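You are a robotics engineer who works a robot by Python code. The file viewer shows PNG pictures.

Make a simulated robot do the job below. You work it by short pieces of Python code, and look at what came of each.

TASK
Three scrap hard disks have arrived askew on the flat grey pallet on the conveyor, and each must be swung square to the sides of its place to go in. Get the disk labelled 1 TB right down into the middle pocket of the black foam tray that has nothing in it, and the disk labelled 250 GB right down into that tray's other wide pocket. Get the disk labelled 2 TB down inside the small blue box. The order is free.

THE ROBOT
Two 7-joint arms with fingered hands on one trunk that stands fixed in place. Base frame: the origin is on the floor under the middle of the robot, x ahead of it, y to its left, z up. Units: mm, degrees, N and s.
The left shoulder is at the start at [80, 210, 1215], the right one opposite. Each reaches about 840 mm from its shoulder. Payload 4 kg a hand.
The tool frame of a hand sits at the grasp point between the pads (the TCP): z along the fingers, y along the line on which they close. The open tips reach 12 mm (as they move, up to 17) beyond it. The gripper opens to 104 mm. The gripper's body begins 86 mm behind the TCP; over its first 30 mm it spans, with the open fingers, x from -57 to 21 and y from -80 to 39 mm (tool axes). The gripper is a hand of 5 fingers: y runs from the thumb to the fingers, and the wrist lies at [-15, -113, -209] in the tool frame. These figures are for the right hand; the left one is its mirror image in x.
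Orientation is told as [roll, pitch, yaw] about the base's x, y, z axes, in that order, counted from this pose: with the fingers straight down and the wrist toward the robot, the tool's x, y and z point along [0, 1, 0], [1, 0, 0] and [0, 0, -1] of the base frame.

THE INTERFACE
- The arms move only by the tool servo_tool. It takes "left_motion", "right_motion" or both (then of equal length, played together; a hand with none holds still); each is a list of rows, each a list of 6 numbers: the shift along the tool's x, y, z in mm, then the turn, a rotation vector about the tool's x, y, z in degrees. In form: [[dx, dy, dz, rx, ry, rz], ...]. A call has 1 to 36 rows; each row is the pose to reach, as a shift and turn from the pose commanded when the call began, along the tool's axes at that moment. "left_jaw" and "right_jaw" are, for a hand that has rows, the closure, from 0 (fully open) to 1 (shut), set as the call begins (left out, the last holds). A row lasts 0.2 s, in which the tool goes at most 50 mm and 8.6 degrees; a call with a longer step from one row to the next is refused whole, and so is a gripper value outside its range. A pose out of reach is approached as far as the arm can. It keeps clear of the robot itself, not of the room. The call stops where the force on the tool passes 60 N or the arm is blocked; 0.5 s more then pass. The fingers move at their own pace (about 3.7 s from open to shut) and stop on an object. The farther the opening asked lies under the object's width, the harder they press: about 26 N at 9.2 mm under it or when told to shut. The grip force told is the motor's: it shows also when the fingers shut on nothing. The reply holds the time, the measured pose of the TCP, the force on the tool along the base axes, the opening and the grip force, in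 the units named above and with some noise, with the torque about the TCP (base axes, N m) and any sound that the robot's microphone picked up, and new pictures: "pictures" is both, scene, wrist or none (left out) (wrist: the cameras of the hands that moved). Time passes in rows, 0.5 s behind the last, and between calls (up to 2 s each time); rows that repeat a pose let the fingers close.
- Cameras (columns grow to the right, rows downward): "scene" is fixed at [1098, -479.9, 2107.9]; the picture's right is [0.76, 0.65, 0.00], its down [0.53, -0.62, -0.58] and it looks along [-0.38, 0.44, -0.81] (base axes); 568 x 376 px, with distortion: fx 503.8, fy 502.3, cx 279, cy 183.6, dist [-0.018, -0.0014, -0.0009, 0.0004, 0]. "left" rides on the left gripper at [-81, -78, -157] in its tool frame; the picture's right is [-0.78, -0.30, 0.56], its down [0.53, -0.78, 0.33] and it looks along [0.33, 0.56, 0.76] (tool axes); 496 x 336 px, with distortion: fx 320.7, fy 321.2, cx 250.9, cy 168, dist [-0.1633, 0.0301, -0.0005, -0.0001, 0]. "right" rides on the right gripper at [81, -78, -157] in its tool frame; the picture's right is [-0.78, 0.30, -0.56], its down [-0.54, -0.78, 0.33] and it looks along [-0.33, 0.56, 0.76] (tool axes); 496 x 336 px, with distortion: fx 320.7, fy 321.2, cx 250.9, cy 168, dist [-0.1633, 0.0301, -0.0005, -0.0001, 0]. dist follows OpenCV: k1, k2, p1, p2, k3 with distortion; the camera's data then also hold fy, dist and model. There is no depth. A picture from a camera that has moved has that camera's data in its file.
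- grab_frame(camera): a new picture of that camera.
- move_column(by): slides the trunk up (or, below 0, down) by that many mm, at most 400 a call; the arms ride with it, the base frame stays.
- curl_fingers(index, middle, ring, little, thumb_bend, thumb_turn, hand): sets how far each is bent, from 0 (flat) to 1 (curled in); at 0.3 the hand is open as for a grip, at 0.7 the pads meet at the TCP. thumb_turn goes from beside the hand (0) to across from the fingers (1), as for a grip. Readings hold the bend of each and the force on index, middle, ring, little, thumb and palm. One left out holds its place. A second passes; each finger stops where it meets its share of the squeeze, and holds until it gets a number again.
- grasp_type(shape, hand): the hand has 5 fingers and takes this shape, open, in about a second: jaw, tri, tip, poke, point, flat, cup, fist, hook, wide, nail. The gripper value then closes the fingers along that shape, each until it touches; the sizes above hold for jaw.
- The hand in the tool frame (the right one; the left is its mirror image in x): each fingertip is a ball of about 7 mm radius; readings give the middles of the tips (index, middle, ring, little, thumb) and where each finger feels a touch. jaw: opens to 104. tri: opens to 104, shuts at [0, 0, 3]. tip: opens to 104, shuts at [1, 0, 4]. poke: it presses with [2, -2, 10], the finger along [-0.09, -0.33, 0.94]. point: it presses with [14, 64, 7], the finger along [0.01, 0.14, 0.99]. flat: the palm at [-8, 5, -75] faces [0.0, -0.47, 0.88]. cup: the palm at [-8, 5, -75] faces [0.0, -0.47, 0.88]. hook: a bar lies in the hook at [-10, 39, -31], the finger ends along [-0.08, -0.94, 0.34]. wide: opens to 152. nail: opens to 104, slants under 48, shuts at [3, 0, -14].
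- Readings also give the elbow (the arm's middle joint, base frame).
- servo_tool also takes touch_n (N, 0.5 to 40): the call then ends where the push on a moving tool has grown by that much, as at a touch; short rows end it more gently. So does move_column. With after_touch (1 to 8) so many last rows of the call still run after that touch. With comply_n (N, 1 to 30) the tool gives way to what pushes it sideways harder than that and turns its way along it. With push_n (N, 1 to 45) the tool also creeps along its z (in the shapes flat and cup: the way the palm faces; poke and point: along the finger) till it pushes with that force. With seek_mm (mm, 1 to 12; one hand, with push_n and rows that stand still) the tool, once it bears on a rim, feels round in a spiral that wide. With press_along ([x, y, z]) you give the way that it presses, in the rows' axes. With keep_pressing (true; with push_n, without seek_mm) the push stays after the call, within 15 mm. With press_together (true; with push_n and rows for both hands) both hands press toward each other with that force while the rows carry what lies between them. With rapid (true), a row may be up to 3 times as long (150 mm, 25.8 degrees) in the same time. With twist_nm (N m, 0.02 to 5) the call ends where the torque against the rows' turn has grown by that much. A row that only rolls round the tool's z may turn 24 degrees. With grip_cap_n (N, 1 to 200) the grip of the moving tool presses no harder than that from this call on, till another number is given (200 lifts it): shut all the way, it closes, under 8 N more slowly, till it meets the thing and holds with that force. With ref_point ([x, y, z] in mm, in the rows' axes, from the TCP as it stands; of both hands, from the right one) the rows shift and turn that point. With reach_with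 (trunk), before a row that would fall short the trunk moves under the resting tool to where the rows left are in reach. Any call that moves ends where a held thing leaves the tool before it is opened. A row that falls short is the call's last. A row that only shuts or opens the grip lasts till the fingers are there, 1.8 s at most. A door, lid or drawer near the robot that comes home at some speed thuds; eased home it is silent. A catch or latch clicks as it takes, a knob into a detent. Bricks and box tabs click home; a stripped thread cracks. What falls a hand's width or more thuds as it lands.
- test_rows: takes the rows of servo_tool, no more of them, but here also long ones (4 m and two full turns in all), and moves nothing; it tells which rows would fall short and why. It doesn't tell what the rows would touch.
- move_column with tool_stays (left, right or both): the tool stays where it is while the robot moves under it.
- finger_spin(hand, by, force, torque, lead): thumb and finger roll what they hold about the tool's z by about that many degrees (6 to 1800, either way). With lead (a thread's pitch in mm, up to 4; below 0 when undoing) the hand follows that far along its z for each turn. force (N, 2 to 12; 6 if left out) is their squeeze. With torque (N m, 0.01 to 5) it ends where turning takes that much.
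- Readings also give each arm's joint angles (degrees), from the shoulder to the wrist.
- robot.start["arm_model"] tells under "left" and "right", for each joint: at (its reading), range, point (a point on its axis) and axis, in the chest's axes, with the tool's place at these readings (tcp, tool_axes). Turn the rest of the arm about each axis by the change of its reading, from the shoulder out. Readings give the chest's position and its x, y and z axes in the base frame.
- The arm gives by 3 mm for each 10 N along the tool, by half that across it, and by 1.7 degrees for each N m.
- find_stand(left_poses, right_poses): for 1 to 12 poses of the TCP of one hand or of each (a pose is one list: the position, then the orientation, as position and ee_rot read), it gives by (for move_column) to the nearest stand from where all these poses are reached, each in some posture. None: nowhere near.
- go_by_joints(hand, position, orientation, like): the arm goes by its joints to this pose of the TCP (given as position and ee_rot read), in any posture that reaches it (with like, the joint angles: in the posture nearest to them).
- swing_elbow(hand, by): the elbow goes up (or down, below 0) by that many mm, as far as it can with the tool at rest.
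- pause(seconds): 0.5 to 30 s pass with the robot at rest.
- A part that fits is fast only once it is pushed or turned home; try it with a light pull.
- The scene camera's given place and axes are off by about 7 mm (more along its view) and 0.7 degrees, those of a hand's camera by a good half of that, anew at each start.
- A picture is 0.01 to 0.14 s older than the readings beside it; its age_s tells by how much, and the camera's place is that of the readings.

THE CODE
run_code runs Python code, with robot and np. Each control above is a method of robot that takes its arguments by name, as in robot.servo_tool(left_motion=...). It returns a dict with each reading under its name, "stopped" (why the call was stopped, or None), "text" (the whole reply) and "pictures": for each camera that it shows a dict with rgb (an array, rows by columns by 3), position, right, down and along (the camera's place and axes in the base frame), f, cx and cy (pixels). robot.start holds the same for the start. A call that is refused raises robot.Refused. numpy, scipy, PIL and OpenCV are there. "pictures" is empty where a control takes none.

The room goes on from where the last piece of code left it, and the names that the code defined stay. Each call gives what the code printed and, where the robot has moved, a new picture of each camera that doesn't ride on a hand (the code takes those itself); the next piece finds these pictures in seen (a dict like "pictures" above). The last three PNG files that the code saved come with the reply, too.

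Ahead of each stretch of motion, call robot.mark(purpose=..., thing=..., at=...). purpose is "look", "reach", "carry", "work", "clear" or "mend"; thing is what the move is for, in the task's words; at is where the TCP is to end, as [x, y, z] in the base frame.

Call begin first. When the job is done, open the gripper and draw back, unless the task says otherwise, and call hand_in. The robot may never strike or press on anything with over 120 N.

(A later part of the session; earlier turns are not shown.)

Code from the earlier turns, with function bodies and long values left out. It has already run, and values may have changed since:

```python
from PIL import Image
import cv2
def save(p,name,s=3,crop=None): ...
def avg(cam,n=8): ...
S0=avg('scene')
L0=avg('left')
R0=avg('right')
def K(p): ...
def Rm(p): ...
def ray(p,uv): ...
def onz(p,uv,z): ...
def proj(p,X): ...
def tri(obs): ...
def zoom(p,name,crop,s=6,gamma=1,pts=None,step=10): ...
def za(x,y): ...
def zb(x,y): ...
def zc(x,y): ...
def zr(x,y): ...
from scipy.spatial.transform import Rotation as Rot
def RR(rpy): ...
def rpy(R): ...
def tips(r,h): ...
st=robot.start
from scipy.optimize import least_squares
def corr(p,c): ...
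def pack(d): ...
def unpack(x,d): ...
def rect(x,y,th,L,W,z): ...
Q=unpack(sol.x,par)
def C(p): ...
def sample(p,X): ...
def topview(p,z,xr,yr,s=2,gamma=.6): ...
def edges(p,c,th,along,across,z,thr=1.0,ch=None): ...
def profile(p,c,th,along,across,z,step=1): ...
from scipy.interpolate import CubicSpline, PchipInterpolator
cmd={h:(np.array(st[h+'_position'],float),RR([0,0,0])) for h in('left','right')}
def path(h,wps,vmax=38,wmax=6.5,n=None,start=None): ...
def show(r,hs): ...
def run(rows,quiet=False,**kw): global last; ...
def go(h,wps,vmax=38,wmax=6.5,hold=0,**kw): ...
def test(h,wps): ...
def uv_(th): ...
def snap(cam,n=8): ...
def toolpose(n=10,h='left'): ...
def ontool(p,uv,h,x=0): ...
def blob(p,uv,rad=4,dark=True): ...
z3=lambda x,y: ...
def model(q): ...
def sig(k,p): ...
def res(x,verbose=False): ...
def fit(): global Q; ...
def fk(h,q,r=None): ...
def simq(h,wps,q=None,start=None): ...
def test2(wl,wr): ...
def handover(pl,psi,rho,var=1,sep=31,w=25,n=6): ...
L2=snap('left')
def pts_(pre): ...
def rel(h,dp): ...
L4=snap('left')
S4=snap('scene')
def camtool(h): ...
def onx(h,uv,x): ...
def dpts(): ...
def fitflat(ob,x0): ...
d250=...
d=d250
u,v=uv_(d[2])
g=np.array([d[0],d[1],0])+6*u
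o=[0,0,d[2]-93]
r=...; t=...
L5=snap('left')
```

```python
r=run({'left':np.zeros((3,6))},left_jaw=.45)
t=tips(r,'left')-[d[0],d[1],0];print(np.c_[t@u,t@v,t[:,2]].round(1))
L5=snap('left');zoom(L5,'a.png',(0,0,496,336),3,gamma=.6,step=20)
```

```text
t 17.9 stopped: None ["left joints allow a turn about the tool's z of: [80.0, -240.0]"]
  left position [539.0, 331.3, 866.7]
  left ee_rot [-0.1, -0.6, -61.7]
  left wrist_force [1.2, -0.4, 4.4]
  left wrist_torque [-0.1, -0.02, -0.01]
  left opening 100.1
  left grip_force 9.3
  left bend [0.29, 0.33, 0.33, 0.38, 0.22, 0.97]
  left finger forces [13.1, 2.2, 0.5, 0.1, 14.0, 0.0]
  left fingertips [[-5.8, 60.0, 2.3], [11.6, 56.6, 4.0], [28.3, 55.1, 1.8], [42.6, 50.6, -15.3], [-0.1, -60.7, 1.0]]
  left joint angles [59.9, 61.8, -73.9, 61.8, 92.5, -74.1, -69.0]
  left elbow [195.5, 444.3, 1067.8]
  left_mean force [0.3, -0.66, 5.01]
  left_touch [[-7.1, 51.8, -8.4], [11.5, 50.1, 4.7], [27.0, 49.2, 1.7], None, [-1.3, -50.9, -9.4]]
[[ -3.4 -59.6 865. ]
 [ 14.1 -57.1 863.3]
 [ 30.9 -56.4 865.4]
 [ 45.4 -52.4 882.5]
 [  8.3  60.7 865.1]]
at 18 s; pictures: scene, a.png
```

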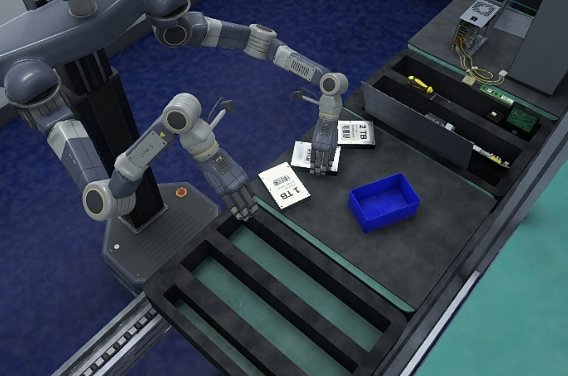

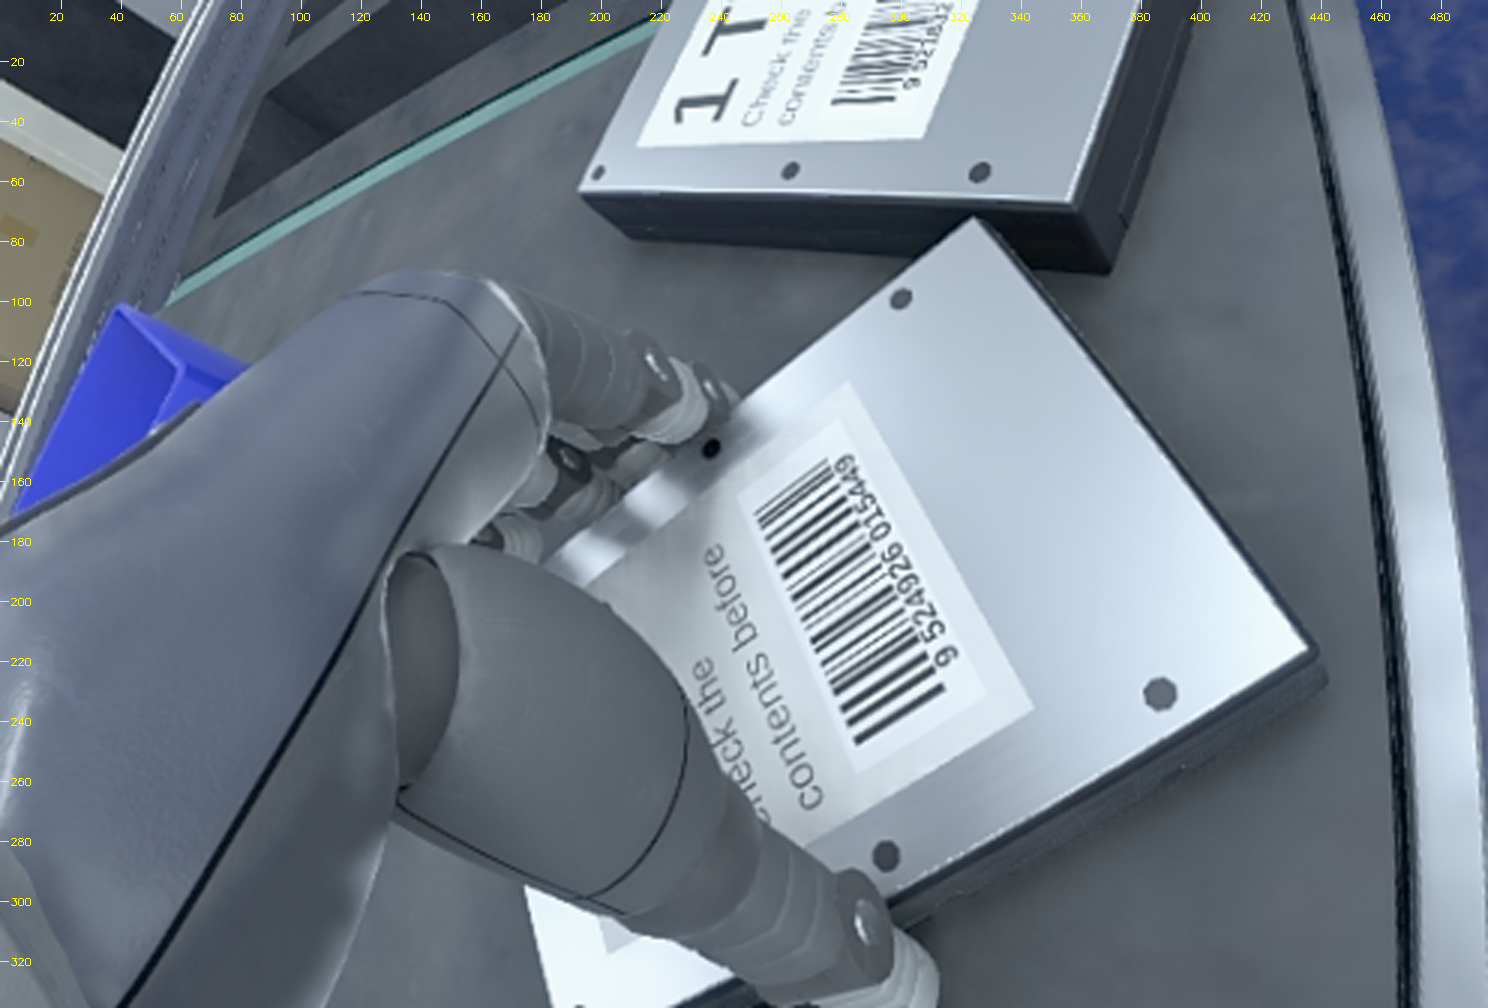

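```python
def fithand(h,p,ob,x0=None):
    D=dpts();c=camtool(h)
    def f(x): return np.concatenate([proj(c,Rot.from_rotvec(x[3:]).as_matrix()@D[k]+x[:3])[0]-uv for k,uv in ob])
    s=least_squares(f,x0 if x0 is not None else [-6,0,-9,np.pi,0,0]);R=Rot.from_rotvec(s.x[3:]).as_matrix()
    print('lid centre in tool',s.x[:3].round(1),'u',R[:,0].round(3),'n',R[:,2].round(3),'rms',np.sqrt(np.mean(s.fun**2)).round(2));return s.x
seed=[('sMR',z3(711,448),5),('sNR',z3(901,298),5.5),('sNL',z3(1160,694),7.5),('sML',z3(886,856),7)]
ob5=[(k,blob(L5,uv,rad)) for k,uv,rad in seed];x5=fithand('left',L5,ob5)
r=go('left',[rel('left',[0,0,13])],vmax=6,hold=2)
L6=snap('left',3);zoom(L6,'a.png',(0,0,496,336),3,gamma=.6,step=20)
try: ob6=[(k,blob(L6,uv,rad)) for k,uv,rad in seed];x6=fithand('left',L6,ob6)
except Exception as e: print(e)
```

```text
lid centre in tool [-4.7  0.6 -9.5] u [ 0.999 -0.051 -0.004] n [-0.004  0.008 -1.   ] rms 0.1
t 19.8 stopped: None ["left joints allow a turn about the tool's z of: [90.0, -240.0]"]
  left position [539.8, 331.1, 878.1]
  left ee_rot [-0.1, -0.2, -61.8]
  left wrist_force [0.1, -1.6, -1.6]
  left wrist_torque [0.0, 0.07, 0.07]
  left opening 96.9
  left grip_force 19.3
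  left bend [0.31, 0.33, 0.34, 0.38, 0.32, 0.98]
  left finger forces [11.4, 4.5, 2.0, 0.1, 16.7, 0.0]
  left fingertips [[-6.2, 56.3, 4.5], [11.1, 55.4, 3.4], [27.6, 53.4, 1.1], [42.6, 50.6, -15.3], [-0.3, -56.8, 3.4]]
  left joint angles [60.0, 62.7, -73.3, 63.0, 92.4, -75.0, -67.5]
  left elbow [196.3, 446.3, 1073.8]
  left_mean force [0.07, -0.93, -1.78]
  left_touch [[-6.6, 51.2, 2.8], [10.9, 50.2, 3.6], [27.0, 49.2, 3.4], None, [0.5, -51.5, 2.0]]
lid centre in tool [ -8.9  -4.4 -21.6] u [ 0.999 -0.015  0.031] n [ 0.032  0.113 -0.993] rms 1.56
at 20 s; pictures: scene, a.png
```

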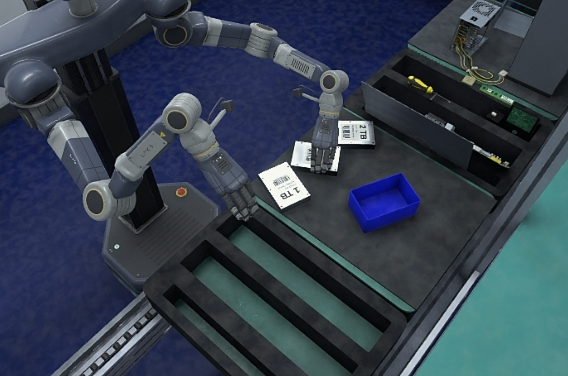

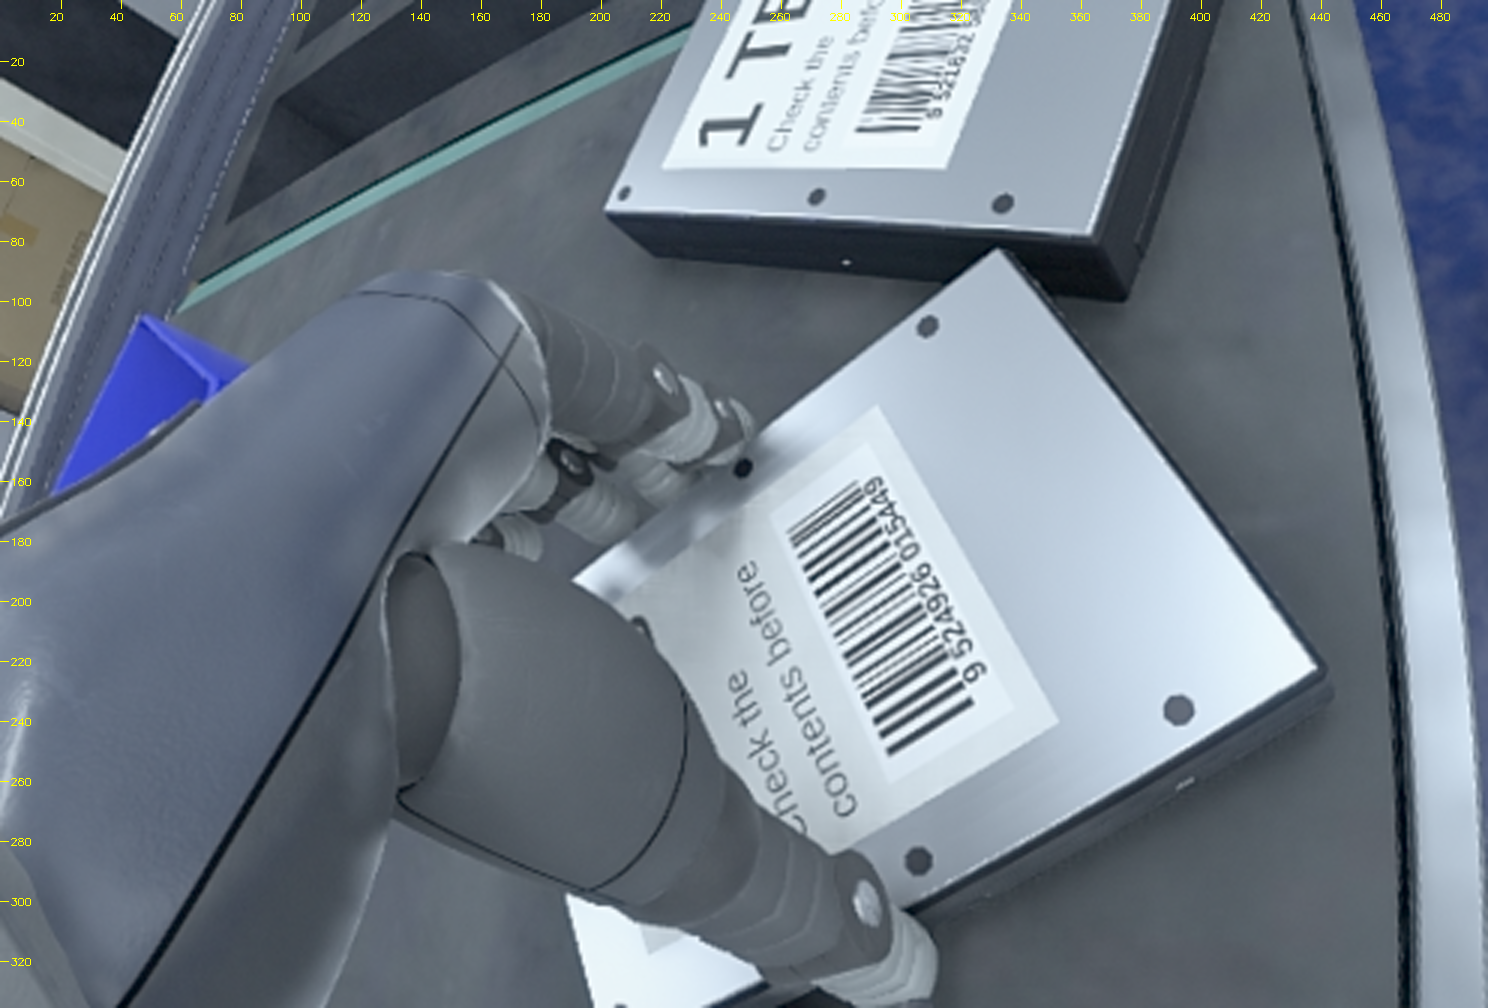

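```python
seed=[('sMR',z3(743,467),5),('sNR',z3(927,326),5.5),('sNL',z3(1179,710),7.2),('sML',z3(918,861),7)]
ob6=[(k,blob(L6,uv,rad)) for k,uv,rad in seed];x6=fithand('left',L6,ob6)
d250=fitflat([(L6,k,uv) for k,uv in ob6],d250)
for nm,uv,tip,xo in [('L5 thumb',z3(868,923),[-.1,-60.7,1],-9),('L6 thumb',z3(868,905),[-.3,-56.8,3.4],-9),('L5 idx',z3(712,388),[-5.8,60,2.3],-7.5),('L6 idx',z3(724,408),[-6.2,56.3,4.5],-7.5),('L2 idx',z3(692,353),[-6.5,65,-1.3],-7.5),('L4 idx',z3(737,421),[-7.5,39.4,4.7],-7.5)]:
    ip=onx('left',uv,xo+tip[0]);dd=np.array(tip)-ip;print(nm,ip.round(1),'len',np.hypot(*dd[1:]).round(1),'slant',np.degrees(np.arctan2(np.sign(tip[1])*dd[1],dd[2])).round(1))
for p,nm in [(L0,'L0'),(L2,'L2'),(L4,'L4')]:
    print(nm,C(p)['position'].round(),[(-a,b) for a,b in edges(p,(0,0),90,(280,340),(-445,-360),850.,.8)])
Image.fromarray(np.vstack([topview(L0,850,(330,520),(150,600),3),topview(L4,850,(330,520),(150,600),3)])).save('a.png')
zoom(S0,'b.png',(0,150,260,376),5,gamma=.6)
```

```text
lid centre in tool [-4.9  0.   1.6] u [ 0.999 -0.048 -0.004] n [-0.004  0.    -1.   ] rms 0.06
flat fit [533.59 329.32  31.  ] rms 0.25
L5 thumb [ -9.1 -53.4 -21.5] len 23.6 slant 18.1
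L6 thumb [ -9.3 -50.8 -19.9] len 24.1 slant 14.5
L5 idx [-13.3  52.9 -14.8] len 18.5 slant 22.6
L6 idx [-13.7  47.6 -13.7] len 20.2 slant 25.6
L2 idx [-14.   59.6 -19.4] len 18.9 slant 16.6
L4 idx [-15.   43.4 -13. ] len 18.1 slant -12.7
L0 [ 346.  344. 1348.] [(444.0, 1.1), (437.6, -1.5), (435.4, 23.8), (433.4, -34.1), (426.0, -2.6), (423.6, -2.2), (421.0, 27.4), (418.8, -7.2), (417.0, 22.0), (412.0, 2.3), (406.8, 8.8), (404.4, -45.2), (402.0, 38.7), (400.4, -4.9), (399.0, 9.2), (397.6, -9.0), (396.2, 12.1), (394.2, -36.0), (391.6, 1.3), (364.6, -0.8), (363.0, -0.8)]
L2 [ 441.  372. 1047.] [(444.4, -5.1), (442.4, 0.9), (436.4, -36.0), (433.8, 87.9), (427.8, 2.7), (426.0, 2.5), (424.4, -94.0), (422.2, 1.2), (419.6, -7.0), (416.8, -5.3), (410.2, -2.7)]
L4 [ 445.  373. 1057.] [(437.4, -20.1), (435.8, 91.4), (433.8, 6.8), (429.8, 2.4), (427.8, 2.6), (426.2, -97.1), (423.4, -7.2), (420.4, -5.3), (417.8, -4.7), (414.8, -3.1)]
at 20 s; pictures: a.png, b.png
```

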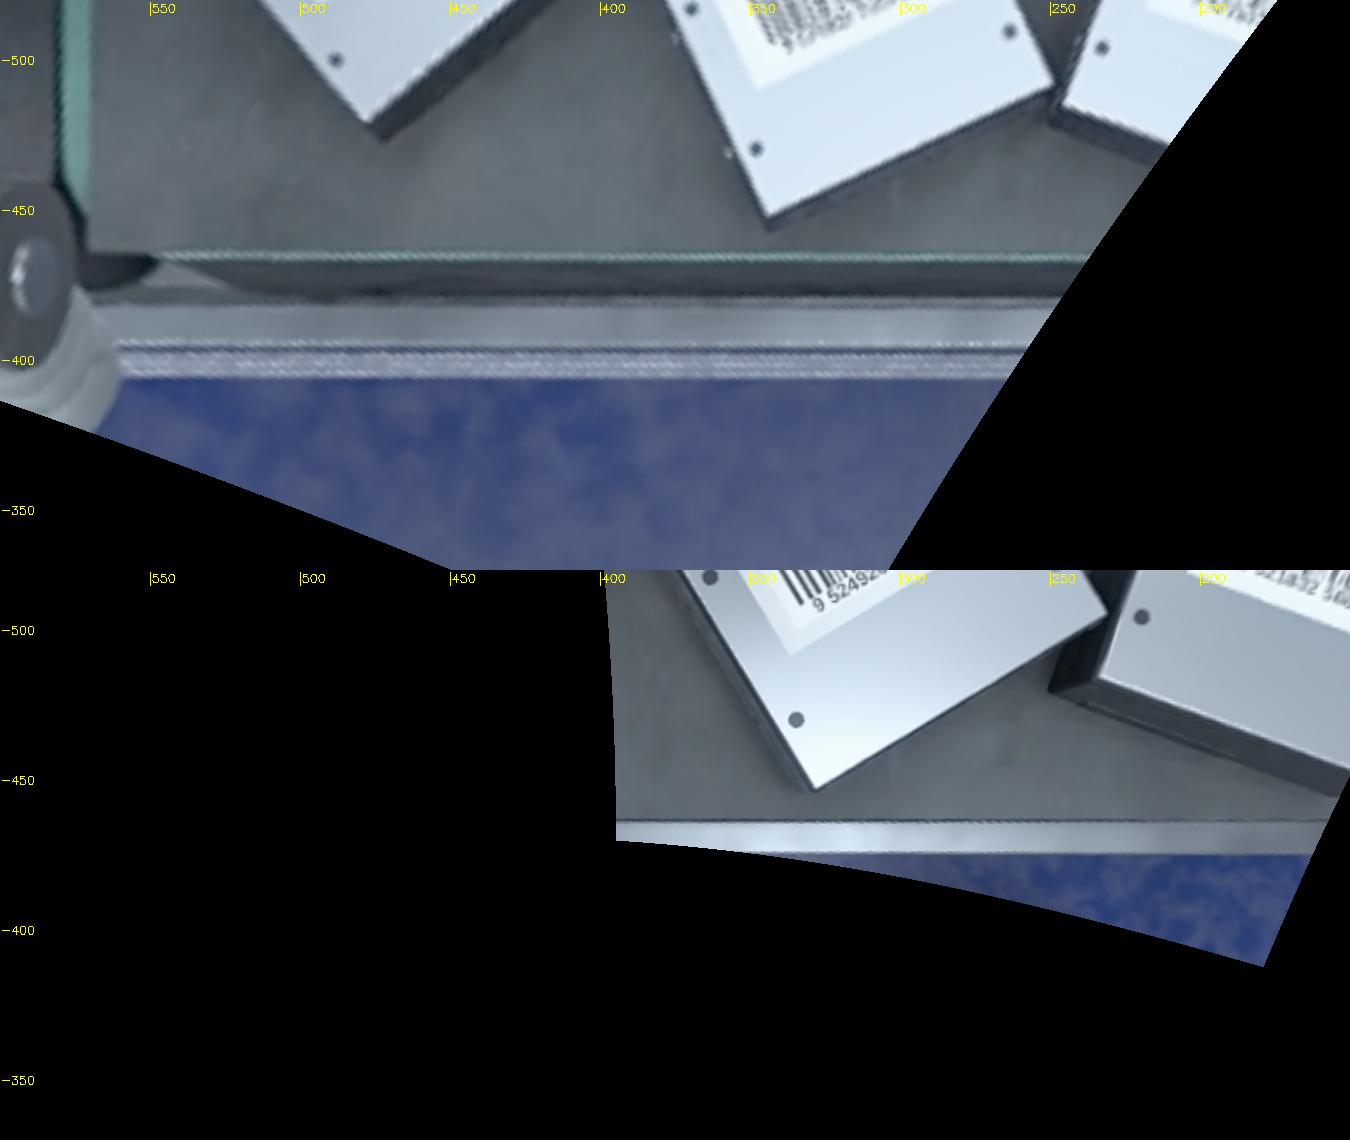

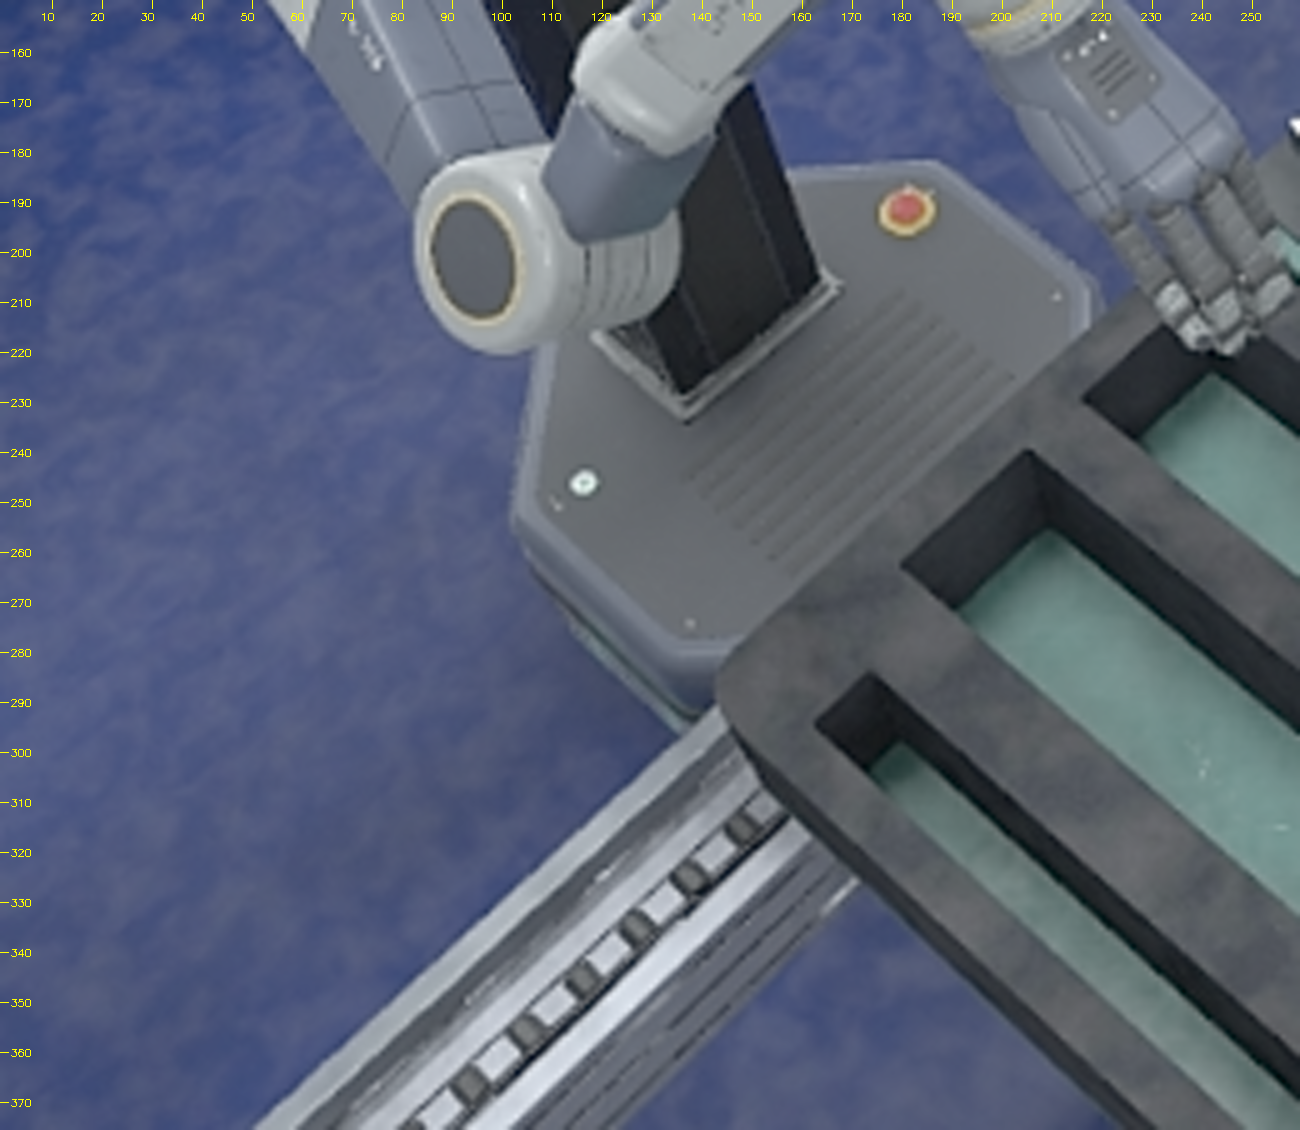

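```python
from scipy.optimize import minimize
def poly(d): return np.array([v[:2] for v in rect(d[0],d[1],d[2],147,101.6,0).values()])
def sep(A,B):
    best=-1e9
    for P,O in((A,B),(B,A)):
        c=P.mean(0)
        for i in range(4):
            e=P[(i+1)%4]-P[i];n=np.array([e[1],-e[0]]);n/=np.linalg.norm(n)
            if n@(P[i]-c)<0:n=-n
            best=max(best,((O-P[i])@n).min())
    return best
P1=poly(Q['d1']);P2=poly(Q['d2'])
print('now',sep(poly(d250),P1),sep(poly(d250),P2))
def plan(a,b,obst,N=16,cl=6):
    a=np.array(a,float);b=np.array(b,float);sc=np.array([1,1,1.3])
    def full(x): return np.vstack([a,x.reshape(-1,3),b])
    def f(x):
        W=full(x);M=np.vstack([W,(W[1:]+W[:-1])/2])
        pen=[max(0,cl-sep(poly(w),O)) for w in M for O in obst]
        return np.r_[(np.diff(W,axis=0)*sc).ravel()*.3,(np.diff(W,2,axis=0)*sc).ravel(),np.array(pen)*1.5]
    s=least_squares(f,np.linspace(a,b,N+1)[1:-1].ravel());return full(s.x)
Wp=plan(d250,[451,340,60],[P1,P2])
for w in Wp: print(w.round(1),round(sep(poly(w),P1),1),round(sep(poly(w),P2),1))
def pinchpose(d,p=29,xc=7,tilt=0):
    u,v=uv_(d[2]);return np.array([d[0],d[1],863])+p*v-xc*u,RR([0,-90+tilt,d[2]-90])
pp,Rp=pinchpose([451,340,60]);print(pp)
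seq=[([454,345,866],[0,0,-33]),([445,350,910],[0,-10,-33]),(pp-Rp[:,2]*70+[0,0,25],[0,-70,-30]),(pp-Rp[:,2]*45,Rp),(pp,Rp),([490,310,930],[0,0,-30]),([490,300,990],[0,0,-30]),([570,-3,980],[0,0,-90]),([570,-3,825],[0,0,-90]),([565,-146,825],[0,0,-90])]
simq('left',seq);test('left',seq[:7])
```

```text
now 2.7052528056825533 3.277935267506089
[533.6 329.3  31. ] 2.7 3.3
[548.5 325.7  42.5] 4.9 6.2
[559.3 319.2  53. ] 6.0 6.0
[563.9 311.8  61.8] 5.8 6.3
[560.7 306.8  68. ] 4.8 3.2
[548.8 308.1  70.7] 2.9 3.5
[531.6 314.1  70.6] 3.0 3.4
[511.2 321.4  70.2] 3.2 3.2
[490.2 328.8  70.5] 3.0 3.4
[471.  335.2  71.6] 3.3 2.9
[456.8 340.9  72.6] 5.1 5.7
[448.4 344.5  72.1] 5.7 9.9
[444.4 345.9  70.6] 11.7 12.2
[443.6 345.6  68.5] 15.1 13.2
[445.  344.3  65.9] 16.7 13.5
[447.7 342.3  63. ] 16.9 13.6
[451. 340.  60.] 16.3 15.9
[422.38526329 348.43782217 863.        ]
left [454 345 866] q [ 87.  51. -83.  94.  71. -66. -35.] err 0.0 elbow [  72.  440. 1023.] wrist [ 367.  419. 1075.]
left [445 350 910] q [ 95.  47. -78.  99.  78. -68. -42.] err 0.0 elbow [  42.  424. 1008.] wrist [ 329.  443. 1096.]
left [362. 383. 888.] q [  93.    9.  -23.   66.  107. -105. -102.] err 0.0 elbow [ 72. 235. 916.] wrist [165. 514. 853.]
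left [383. 371. 863.] q [  75.   16.  -17.   36.  126. -113. -122.] err 0.0 elbow [ 92. 272. 921.] wrist [210. 488. 749.]
left [422. 348. 863.] q [  65.   15.  -15.   36.  129. -108. -125.] err 0.0 elbow [102. 267. 921.] wrist [249. 466. 749.]
left [490 310 930] q [ 51.  33. -31.  97.  44. -95. -35.] err 0.0 elbow [167. 333. 955.] wrist [ 399.  380. 1139.]
left [490 300 990] q [  51.   42.  -32.  100.   50. -101.  -25.] err 0.0 elbow [192. 362. 981.] wrist [ 399.  370. 1199.]
left [570  -3 980] q [  9.  68. -48.  55.  77. -86. -56.] err 0.0 elbow [ 348.  266. 1089.] wrist [ 585.  111. 1189.]
left [570  -3 825] q [  7.  56. -52.  43.  76. -72. -71.] err 0.0 elbow [ 320.  253. 1038.] wrist [ 585.  111. 1034.]
left [ 565 -146  825] q [-18.  65. -49.  21.  79. -62. -69.] err 0.0 elbow [ 339.  143. 1076.] wrist [ 580.  -32. 1034.]
every row is in reach
left fingertips at the last pose, as now bent (base frame): [[535.0, 266.0, 986.0], [542.0, 281.0, 986.0], [550.0, 297.0, 989.0], [554.0, 311.0, 1005.0], [440.0, 328.0, 987.0]]
at 20 s; pictures: scene
```

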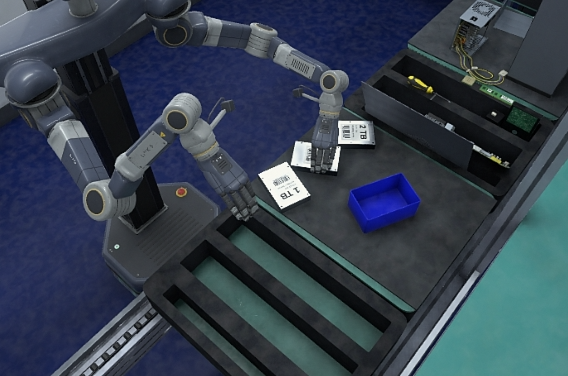

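```python
Wp=np.array([d250,[523,326,26],[503,319,25],[483,318,27.5],[466,326,37],[455,336,50],[451,340,60]])
ss=np.r_[0,np.cumsum(np.linalg.norm(np.diff(Wp,axis=0),axis=1))]
for w in PchipInterpolator(ss,Wp)(np.linspace(0,ss[-1],22)):
    u,v=uv_(w[2]);c=np.array([w[0],w[1],0])
    fs=[c+a*u+b*v for a,b in[(-3,-59),(14,-57),(31,-57),(8,60)]]
    sq=lambda f:np.array([f[:2]+e for e in .01*np.array([[1,1],[1,-1],[-1,-1],[-1,1]])])
    print(w.round(1),round(sep(poly(w),P1),1),round(sep(poly(w),P2),1),'fingers',[round(min(sep(sq(f),P1),sep(sq(f),P2))-8) for f in fs])
```

```text
[533.6 329.3  31. ] 2.7 3.3 fingers [44, 59, 72, 18]
[529.3 328.   28.3] 0.4 4.0 fingers [40, 54, 66, 20]
[524.9 326.6  26.4] -2.0 4.5 fingers [35, 49, 61, 22]
[520.3 325.   25.7] -3.6 4.4 fingers [32, 45, 58, 26]
[515.6 323.   25.4] -3.0 4.5 fingers [28, 42, 54, 31]
[510.9 321.   25.2] -2.5 4.5 fingers [24, 38, 50, 35]
[506.  319.5  25. ] -1.7 3.9 fingers [21, 35, 47, 40]
[501.1 318.8  25. ] -0.2 2.4 fingers [19, 32, 45, 44]
[496.  318.5  25.4] 1.4 0.2 fingers [17, 31, 43, 48]
[490.9 318.2  26. ] 2.9 -0.1 fingers [16, 29, 41, 53]
[485.9 318.   26.9] 4.3 4.3 fingers [14, 28, 41, 58]
[481.3 318.1  27.9] 5.9 8.4 fingers [14, 28, 40, 62]
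[476.9 319.4  29.7] 8.1 12.0 fingers [15, 29, 42, 67]
[472.7 321.5  32.1] 10.7 15.5 fingers [17, 32, 45, 71]
[468.8 324.1  34.8] 13.4 18.8 fingers [20, 35, 49, 75]
[465.3 326.4  37.5] 15.7 22.2 fingers [24, 39, 53, 79]
[462.2 329.   40.5] 17.8 25.0 fingers [27, 43, 58, 83]
[459.2 331.7  43.8] 19.5 25.2 fingers [32, 48, 63, 87]
[456.6 334.4  47.3] 20.5 24.3 fingers [37, 53, 67, 91]
[454.4 336.6  51.1] 20.4 22.6 fingers [42, 58, 61, 95]
[452.5 338.4  55.4] 19.0 19.8 fingers [47, 64, 54, 100]
[451. 340.  60.] 16.3 15.9 fingers [52, 62, 48, 105]
at 20 s; pictures: none, as the robot has not moved
```

```python
Wp=np.array([d250,[527,328,24],[515,324,20.5],[500,319.5,20.5],[483,318,24.5],[467,326,36],[457,335,49],[454,340,60]])
ss=np.r_[0,np.cumsum(np.linalg.norm(np.diff(Wp,axis=0),axis=1))]
WW=PchipInterpolator(ss,Wp)(np.linspace(0,ss[-1],19))
cl=[(round(sep(poly(w),P1),1),round(sep(poly(w),P2),1)) for w in WW];print(np.array(cl).T)
def rows_abs(h,poses):
    p0,R0_=cmd[h]
    return np.array([np.r_[R0_.T@(p-p0),Rot.from_matrix(R0_.T@R).as_rotvec(degrees=True)] for p,R in poses])
def dragrows(h,WW):
    p0,R0_=cmd[h];c0=np.r_[WW[0][:2],0];out=[]
    for w in WW[1:]:
        Rz=Rot.from_euler('z',w[2]-WW[0][2],degrees=True).as_matrix();out.append((np.r_[w[:2],0]+Rz@(p0-c0),Rz@R0_))
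    return rows_abs(h,out)
if np.min(cl)>1:
    robot.mark(purpose='work',thing='disk labelled 250 GB',at=[457,345,867])
    rows=path('left',[rel('left',[0,0,-10.5])],n=2);rows=np.vstack([np.zeros((3,6)),rows])
    r=run({'left':rows},left_jaw=.29,quiet=True);print(r['stopped'],r['left_position'],r['left_opening'],r['left_wrist_force'])
    r=run({'left':np.zeros((1,6))},left_jaw=.42)
    L7=snap('left',3);zoom(L7,'a.png',(0,0,496,336),2,gamma=.6,step=20)
```

```text
[[ 2.7  1.6  0.   2.7  3.6  3.7  4.2  5.2  5.9  6.7  8.1 10.6 13.4 15.7 17.7 19.2 19.2 17.4 13.7]
 [ 3.3  5.1  6.   7.   7.3  7.1  6.7  5.2  2.   3.7  8.5 12.6 16.6 20.6 24.5 24.5 22.8 19.5 14.4]]
at 20 s; pictures: none, as the robot has not moved
```

```python
Wp=np.array([d250,[528,329.5,23.5],[515,324.8,20.3],[500,319.3,20.3],[483,317.5,24],[467,326,36],[457,335,49],[454,340,60]])
ss=np.r_[0,np.cumsum(np.linalg.norm(np.diff(Wp,axis=0),axis=1))]
WW=PchipInterpolator(ss,Wp)(np.linspace(0,ss[-1],19))
cl=[(round(sep(poly(w),P1),1),round(sep(poly(w),P2),1)) for w in WW];print(np.array(cl).T)
robot.mark(purpose='mend',thing='disk labelled 250 GB',at=[539,331,867])
rows=path('left',[rel('left',[0,0,-11.5])],n=2);rows=np.vstack([np.zeros((4,6)),rows])
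r=run({'left':rows},left_jaw=.29,quiet=True);print(r['stopped'],r['left_position'],r['left_opening'],r['left_wrist_force'])
r=run({'left':np.zeros((1,6))},left_jaw=.42)
L7=snap('left',3);zoom(L7,'a.png',(0,0,496,336),2,gamma=.6,step=20)
```

```text
[[ 2.7  2.8  2.1  4.2  4.5  4.2  4.2  5.   5.7  6.5  7.9 10.3 13.2 15.5 17.6 19.1 19.2 17.4 13.7]
 [ 3.3  4.9  5.1  6.1  6.7  7.   7.   5.9  3.1  3.6  8.3 12.4 16.3 20.4 24.4 24.5 22.9 19.6 14.4]]
None [539.0, 330.6, 867.1] 106.9 [1.0, 0.2, 0.6]
t 24.1 stopped: None ["left joints allow a turn about the tool's z of: [80.0, -240.0]"]
  left position [539.7, 328.6, 867.5]
  left ee_rot [-0.1, -0.5, -61.8]
  left wrist_force [2.0, -0.9, 2.8]
  left wrist_torque [0.0, 0.05, 0.04]
  left opening 100.6
  left grip_force 6.1
  left bend [0.3, 0.34, 0.35, 0.38, 0.3, 0.97]
  left finger forces [9.2, 1.9, 0.6, 0.0, 9.4, 0.0]
  left fingertips [[-5.9, 57.7, 3.2], [11.9, 52.6, 4.1], [28.6, 53.8, -0.7], [43.2, 48.5, -15.0], [-0.9, -62.5, 0.9]]
  left joint angles [59.8, 62.3, -74.6, 62.0, 93.2, -73.5, -68.7]
  left elbow [196.5, 447.3, 1070.4]
  left_mean force [0.52, -0.48, 1.11]
  left_touch [[-6.6, 49.1, -6.4], [11.1, 48.0, 4.5], [26.1, 46.8, -0.3], None, [-1.3, -52.5, -8.0]]
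at 24 s; pictures: scene, a.png
```

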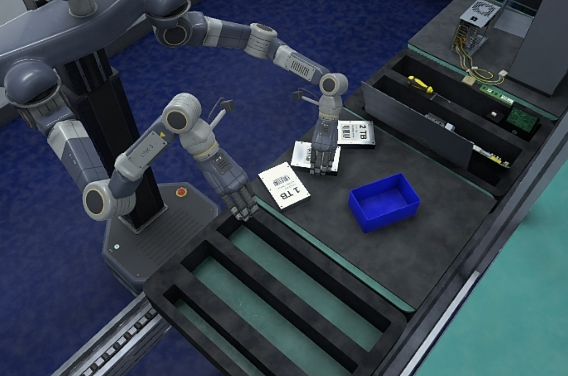

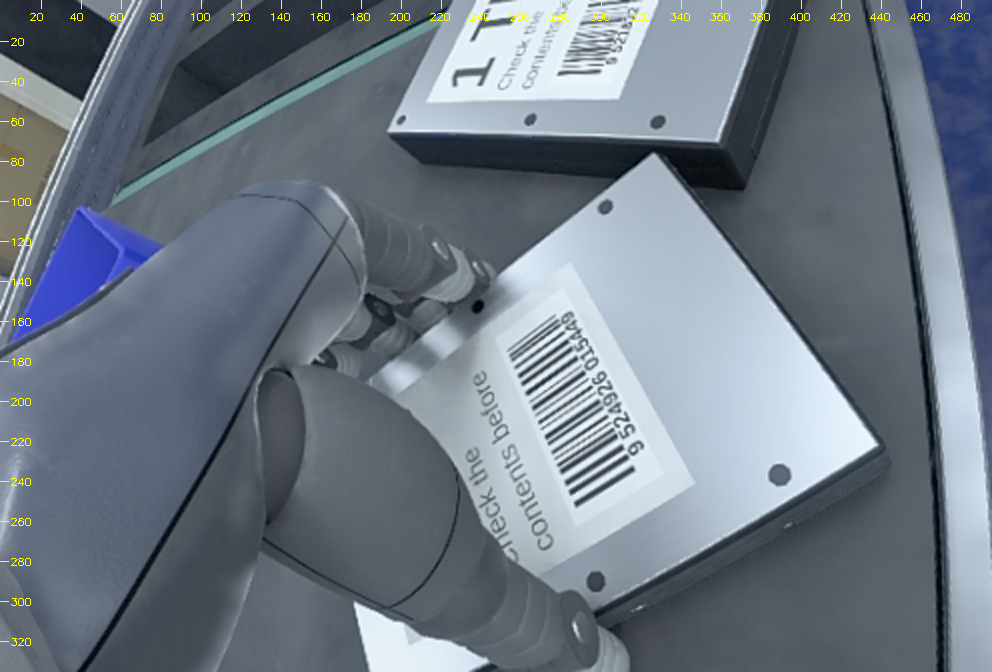

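```python
robot.mark(purpose='work',thing='disk labelled 250 GB',at=[457,345,867])
r=run({'left':dragrows('left',WW[:14])},left_jaw=.47)
L8=snap('left',4);S8=snap('scene',4);zoom(L8,'a.png',(0,0,496,336),3,gamma=.6,step=20)
def outline(d): return [np.r_[p,Q['zt'][0]] for p in poly(d)]
zoom(S8,'b.png',(240,60,390,220),6,gamma=.7,pts=proj(C(S8),pts_(['2','1'])+outline(WW[13])));print(WW[13])
```

```text
t 27.2 stopped: None ["left joints allow a turn about the tool's z of: [130.0, -140.0]"]
  left position [473.4, 326.7, 869.5]
  left ee_rot [0.4, 0.1, -56.7]
  left wrist_force [3.7, -0.4, 5.1]
  left wrist_torque [0.07, 0.03, -0.27]
  left opening 97.2
  left grip_force 23.4
  left bend [0.31, 0.34, 0.35, 0.4, 0.34, 0.97]
  left finger forces [14.5, 7.9, 2.9, 0.0, 23.2, 0.0]
  left fingertips [[-5.9, 57.7, 3.2], [10.9, 54.3, 4.2], [27.8, 53.3, 1.2], [42.7, 48.5, -14.0], [-0.4, -57.6, 2.0]]
  left joint angles [75.6, 56.3, -79.5, 82.1, 85.8, -73.0, -58.6]
  left elbow [120.9, 456.0, 1046.9]
  left_touch [[-6.6, 51.2, -6.6], [11.2, 51.3, 3.9], [28.2, 47.5, 0.5], None, [-0.3, -51.1, -7.5]]
[466.6097259  326.27600651  36.3909338 ]
at 27 s; pictures: scene, a.png, b.png
```

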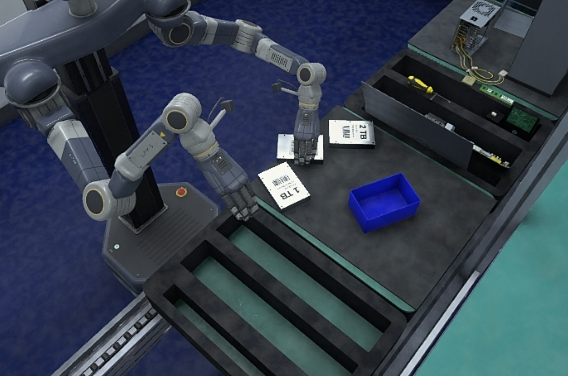

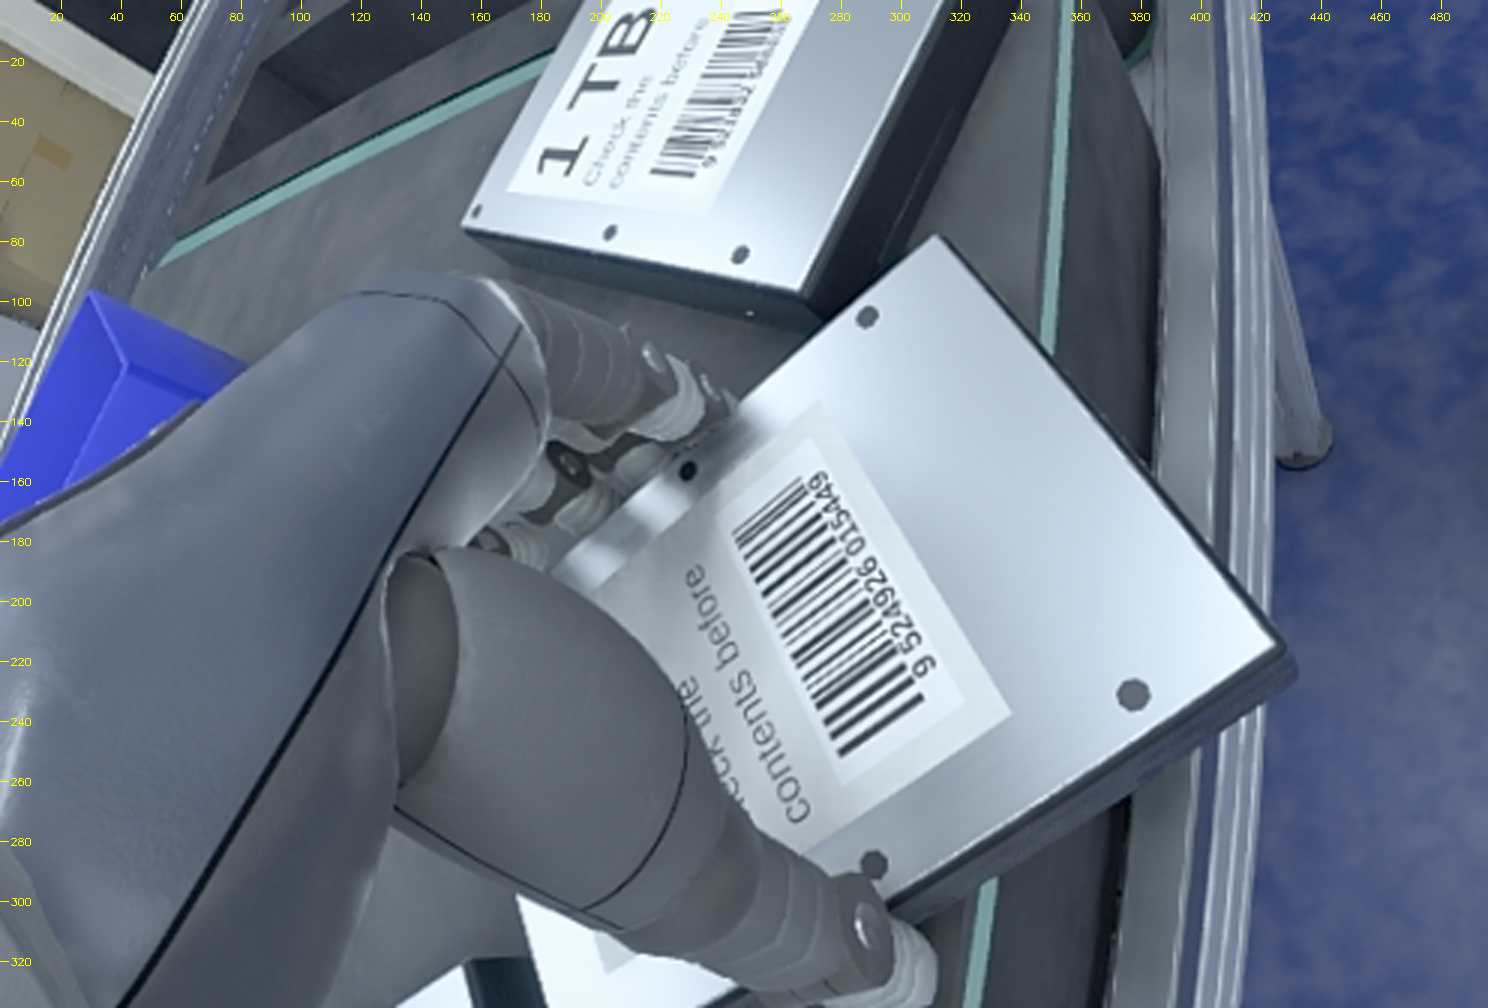

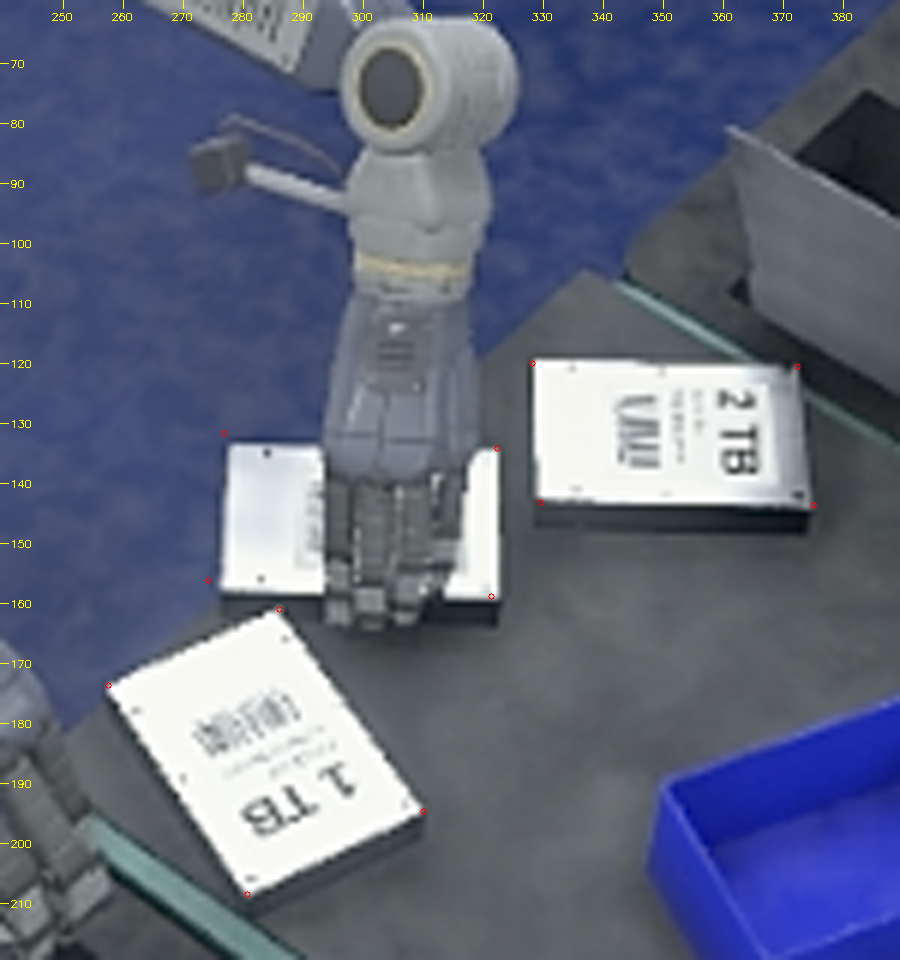

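```python
def track(p,seed):
    out=[]
    for k,uv,rad in seed:
        im=cv2.GaussianBlur(p['rgb'].mean(-1),(0,0),rad*.35)-cv2.GaussianBlur(p['rgb'].mean(-1),(0,0),rad*.7)
        x0,y0=np.round(uv).astype(int);n=6;w=im[y0-n:y0+n+1,x0-n:x0+n+1];j,i=np.unravel_index(w.argmin(),w.shape)
        out.append((k,blob(p,[x0-n+i,y0-n+j],rad),rad))
    return out
seed=track(L8,[('sMR',z3(688,470),4.5),('sNR',z3(867,317),5.5),('sNL',z3(1133,695),7.2),('sML',z3(874,864),6)])
d250=fitflat([(L8,k,uv) for k,uv,_ in seed],WW[13])
print('edge',[(-a,b) for a,b in edges(L8,(0,0),90,(150,225),(-445,-425),850.,4)])
W2=PchipInterpolator([0,1,2],np.array([d250,[457.5,335,50],[450.5,341,63]]))(np.linspace(0,2,8))
print([(round(sep(poly(w),P1),1),round(sep(poly(w),P2),1)) for w in W2])
r=run({'left':dragrows('left',W2)})
L9=snap('left',4);S9=snap('scene',4)
seed=track(L9,seed);d250=fitflat([(L9,k,uv) for k,uv,_ in seed],W2[-1])
print('edge',[(-a,b) for a,b in edges(L9,(0,0),90,(150,225),(-445,-425),850.,4)])
zoom(L9,'a.png',(0,0,496,336),3,gamma=.6,step=20,pts=[s[1] for s in seed])
zoom(S9,'b.png',(240,60,390,220),6,gamma=.7,pts=proj(C(S9),pts_(['2','1'])+outline(d250)))
```

```text
flat fit [472.28 325.59  38.62] rms 0.27
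edge [(436.0, -8.9), (433.8, 40.7), (430.6, -46.9)]
[(np.float64(10.0), np.float64(18.3)), (np.float64(13.4), np.float64(21.5)), (np.float64(16.0), np.float64(22.8)), (np.float64(17.6), np.float64(22.8)), (np.float64(18.1), np.float64(21.6)), (np.float64(17.7), np.float64(19.5)), (np.float64(16.4), np.float64(16.5)), (np.float64(13.8), np.float64(12.6))]
t 29.1 stopped: None ["left joints allow a turn about the tool's z of: [160.0, -120.0]"]
  left position [448.5, 339.9, 868.2]
  left ee_rot [0.0, -0.1, -32.9]
  left wrist_force [-1.3, -2.1, 5.6]
  left wrist_torque [-0.13, -0.1, -0.51]
  left opening 97.2
  left grip_force 26.0
  left bend [0.3, 0.34, 0.35, 0.4, 0.33, 0.98]
  left finger forces [17.3, 8.2, 3.5, 0.0, 28.2, 0.0]
  left fingertips [[-6.9, 58.5, 2.0], [10.2, 54.0, 3.9], [27.8, 53.3, 1.2], [42.7, 48.5, -14.0], [2.5, -57.7, 2.2]]
  left joint angles [89.0, 51.8, -85.3, 96.1, 71.6, -65.4, -33.1]
  left elbow [64.2, 444.9, 1026.8]
  left_touch [[-8.3, 50.6, -5.9], [10.5, 50.3, 4.4], [26.8, 49.0, 1.3], None, [1.1, -51.9, -6.1]]
flat fit [446.63 340.62  60.51] rms 0.26
edge [(435.6, -7.6), (432.4, 36.1), (428.4, -42.8)]
at 29 s; pictures: scene, a.png, b.png
```

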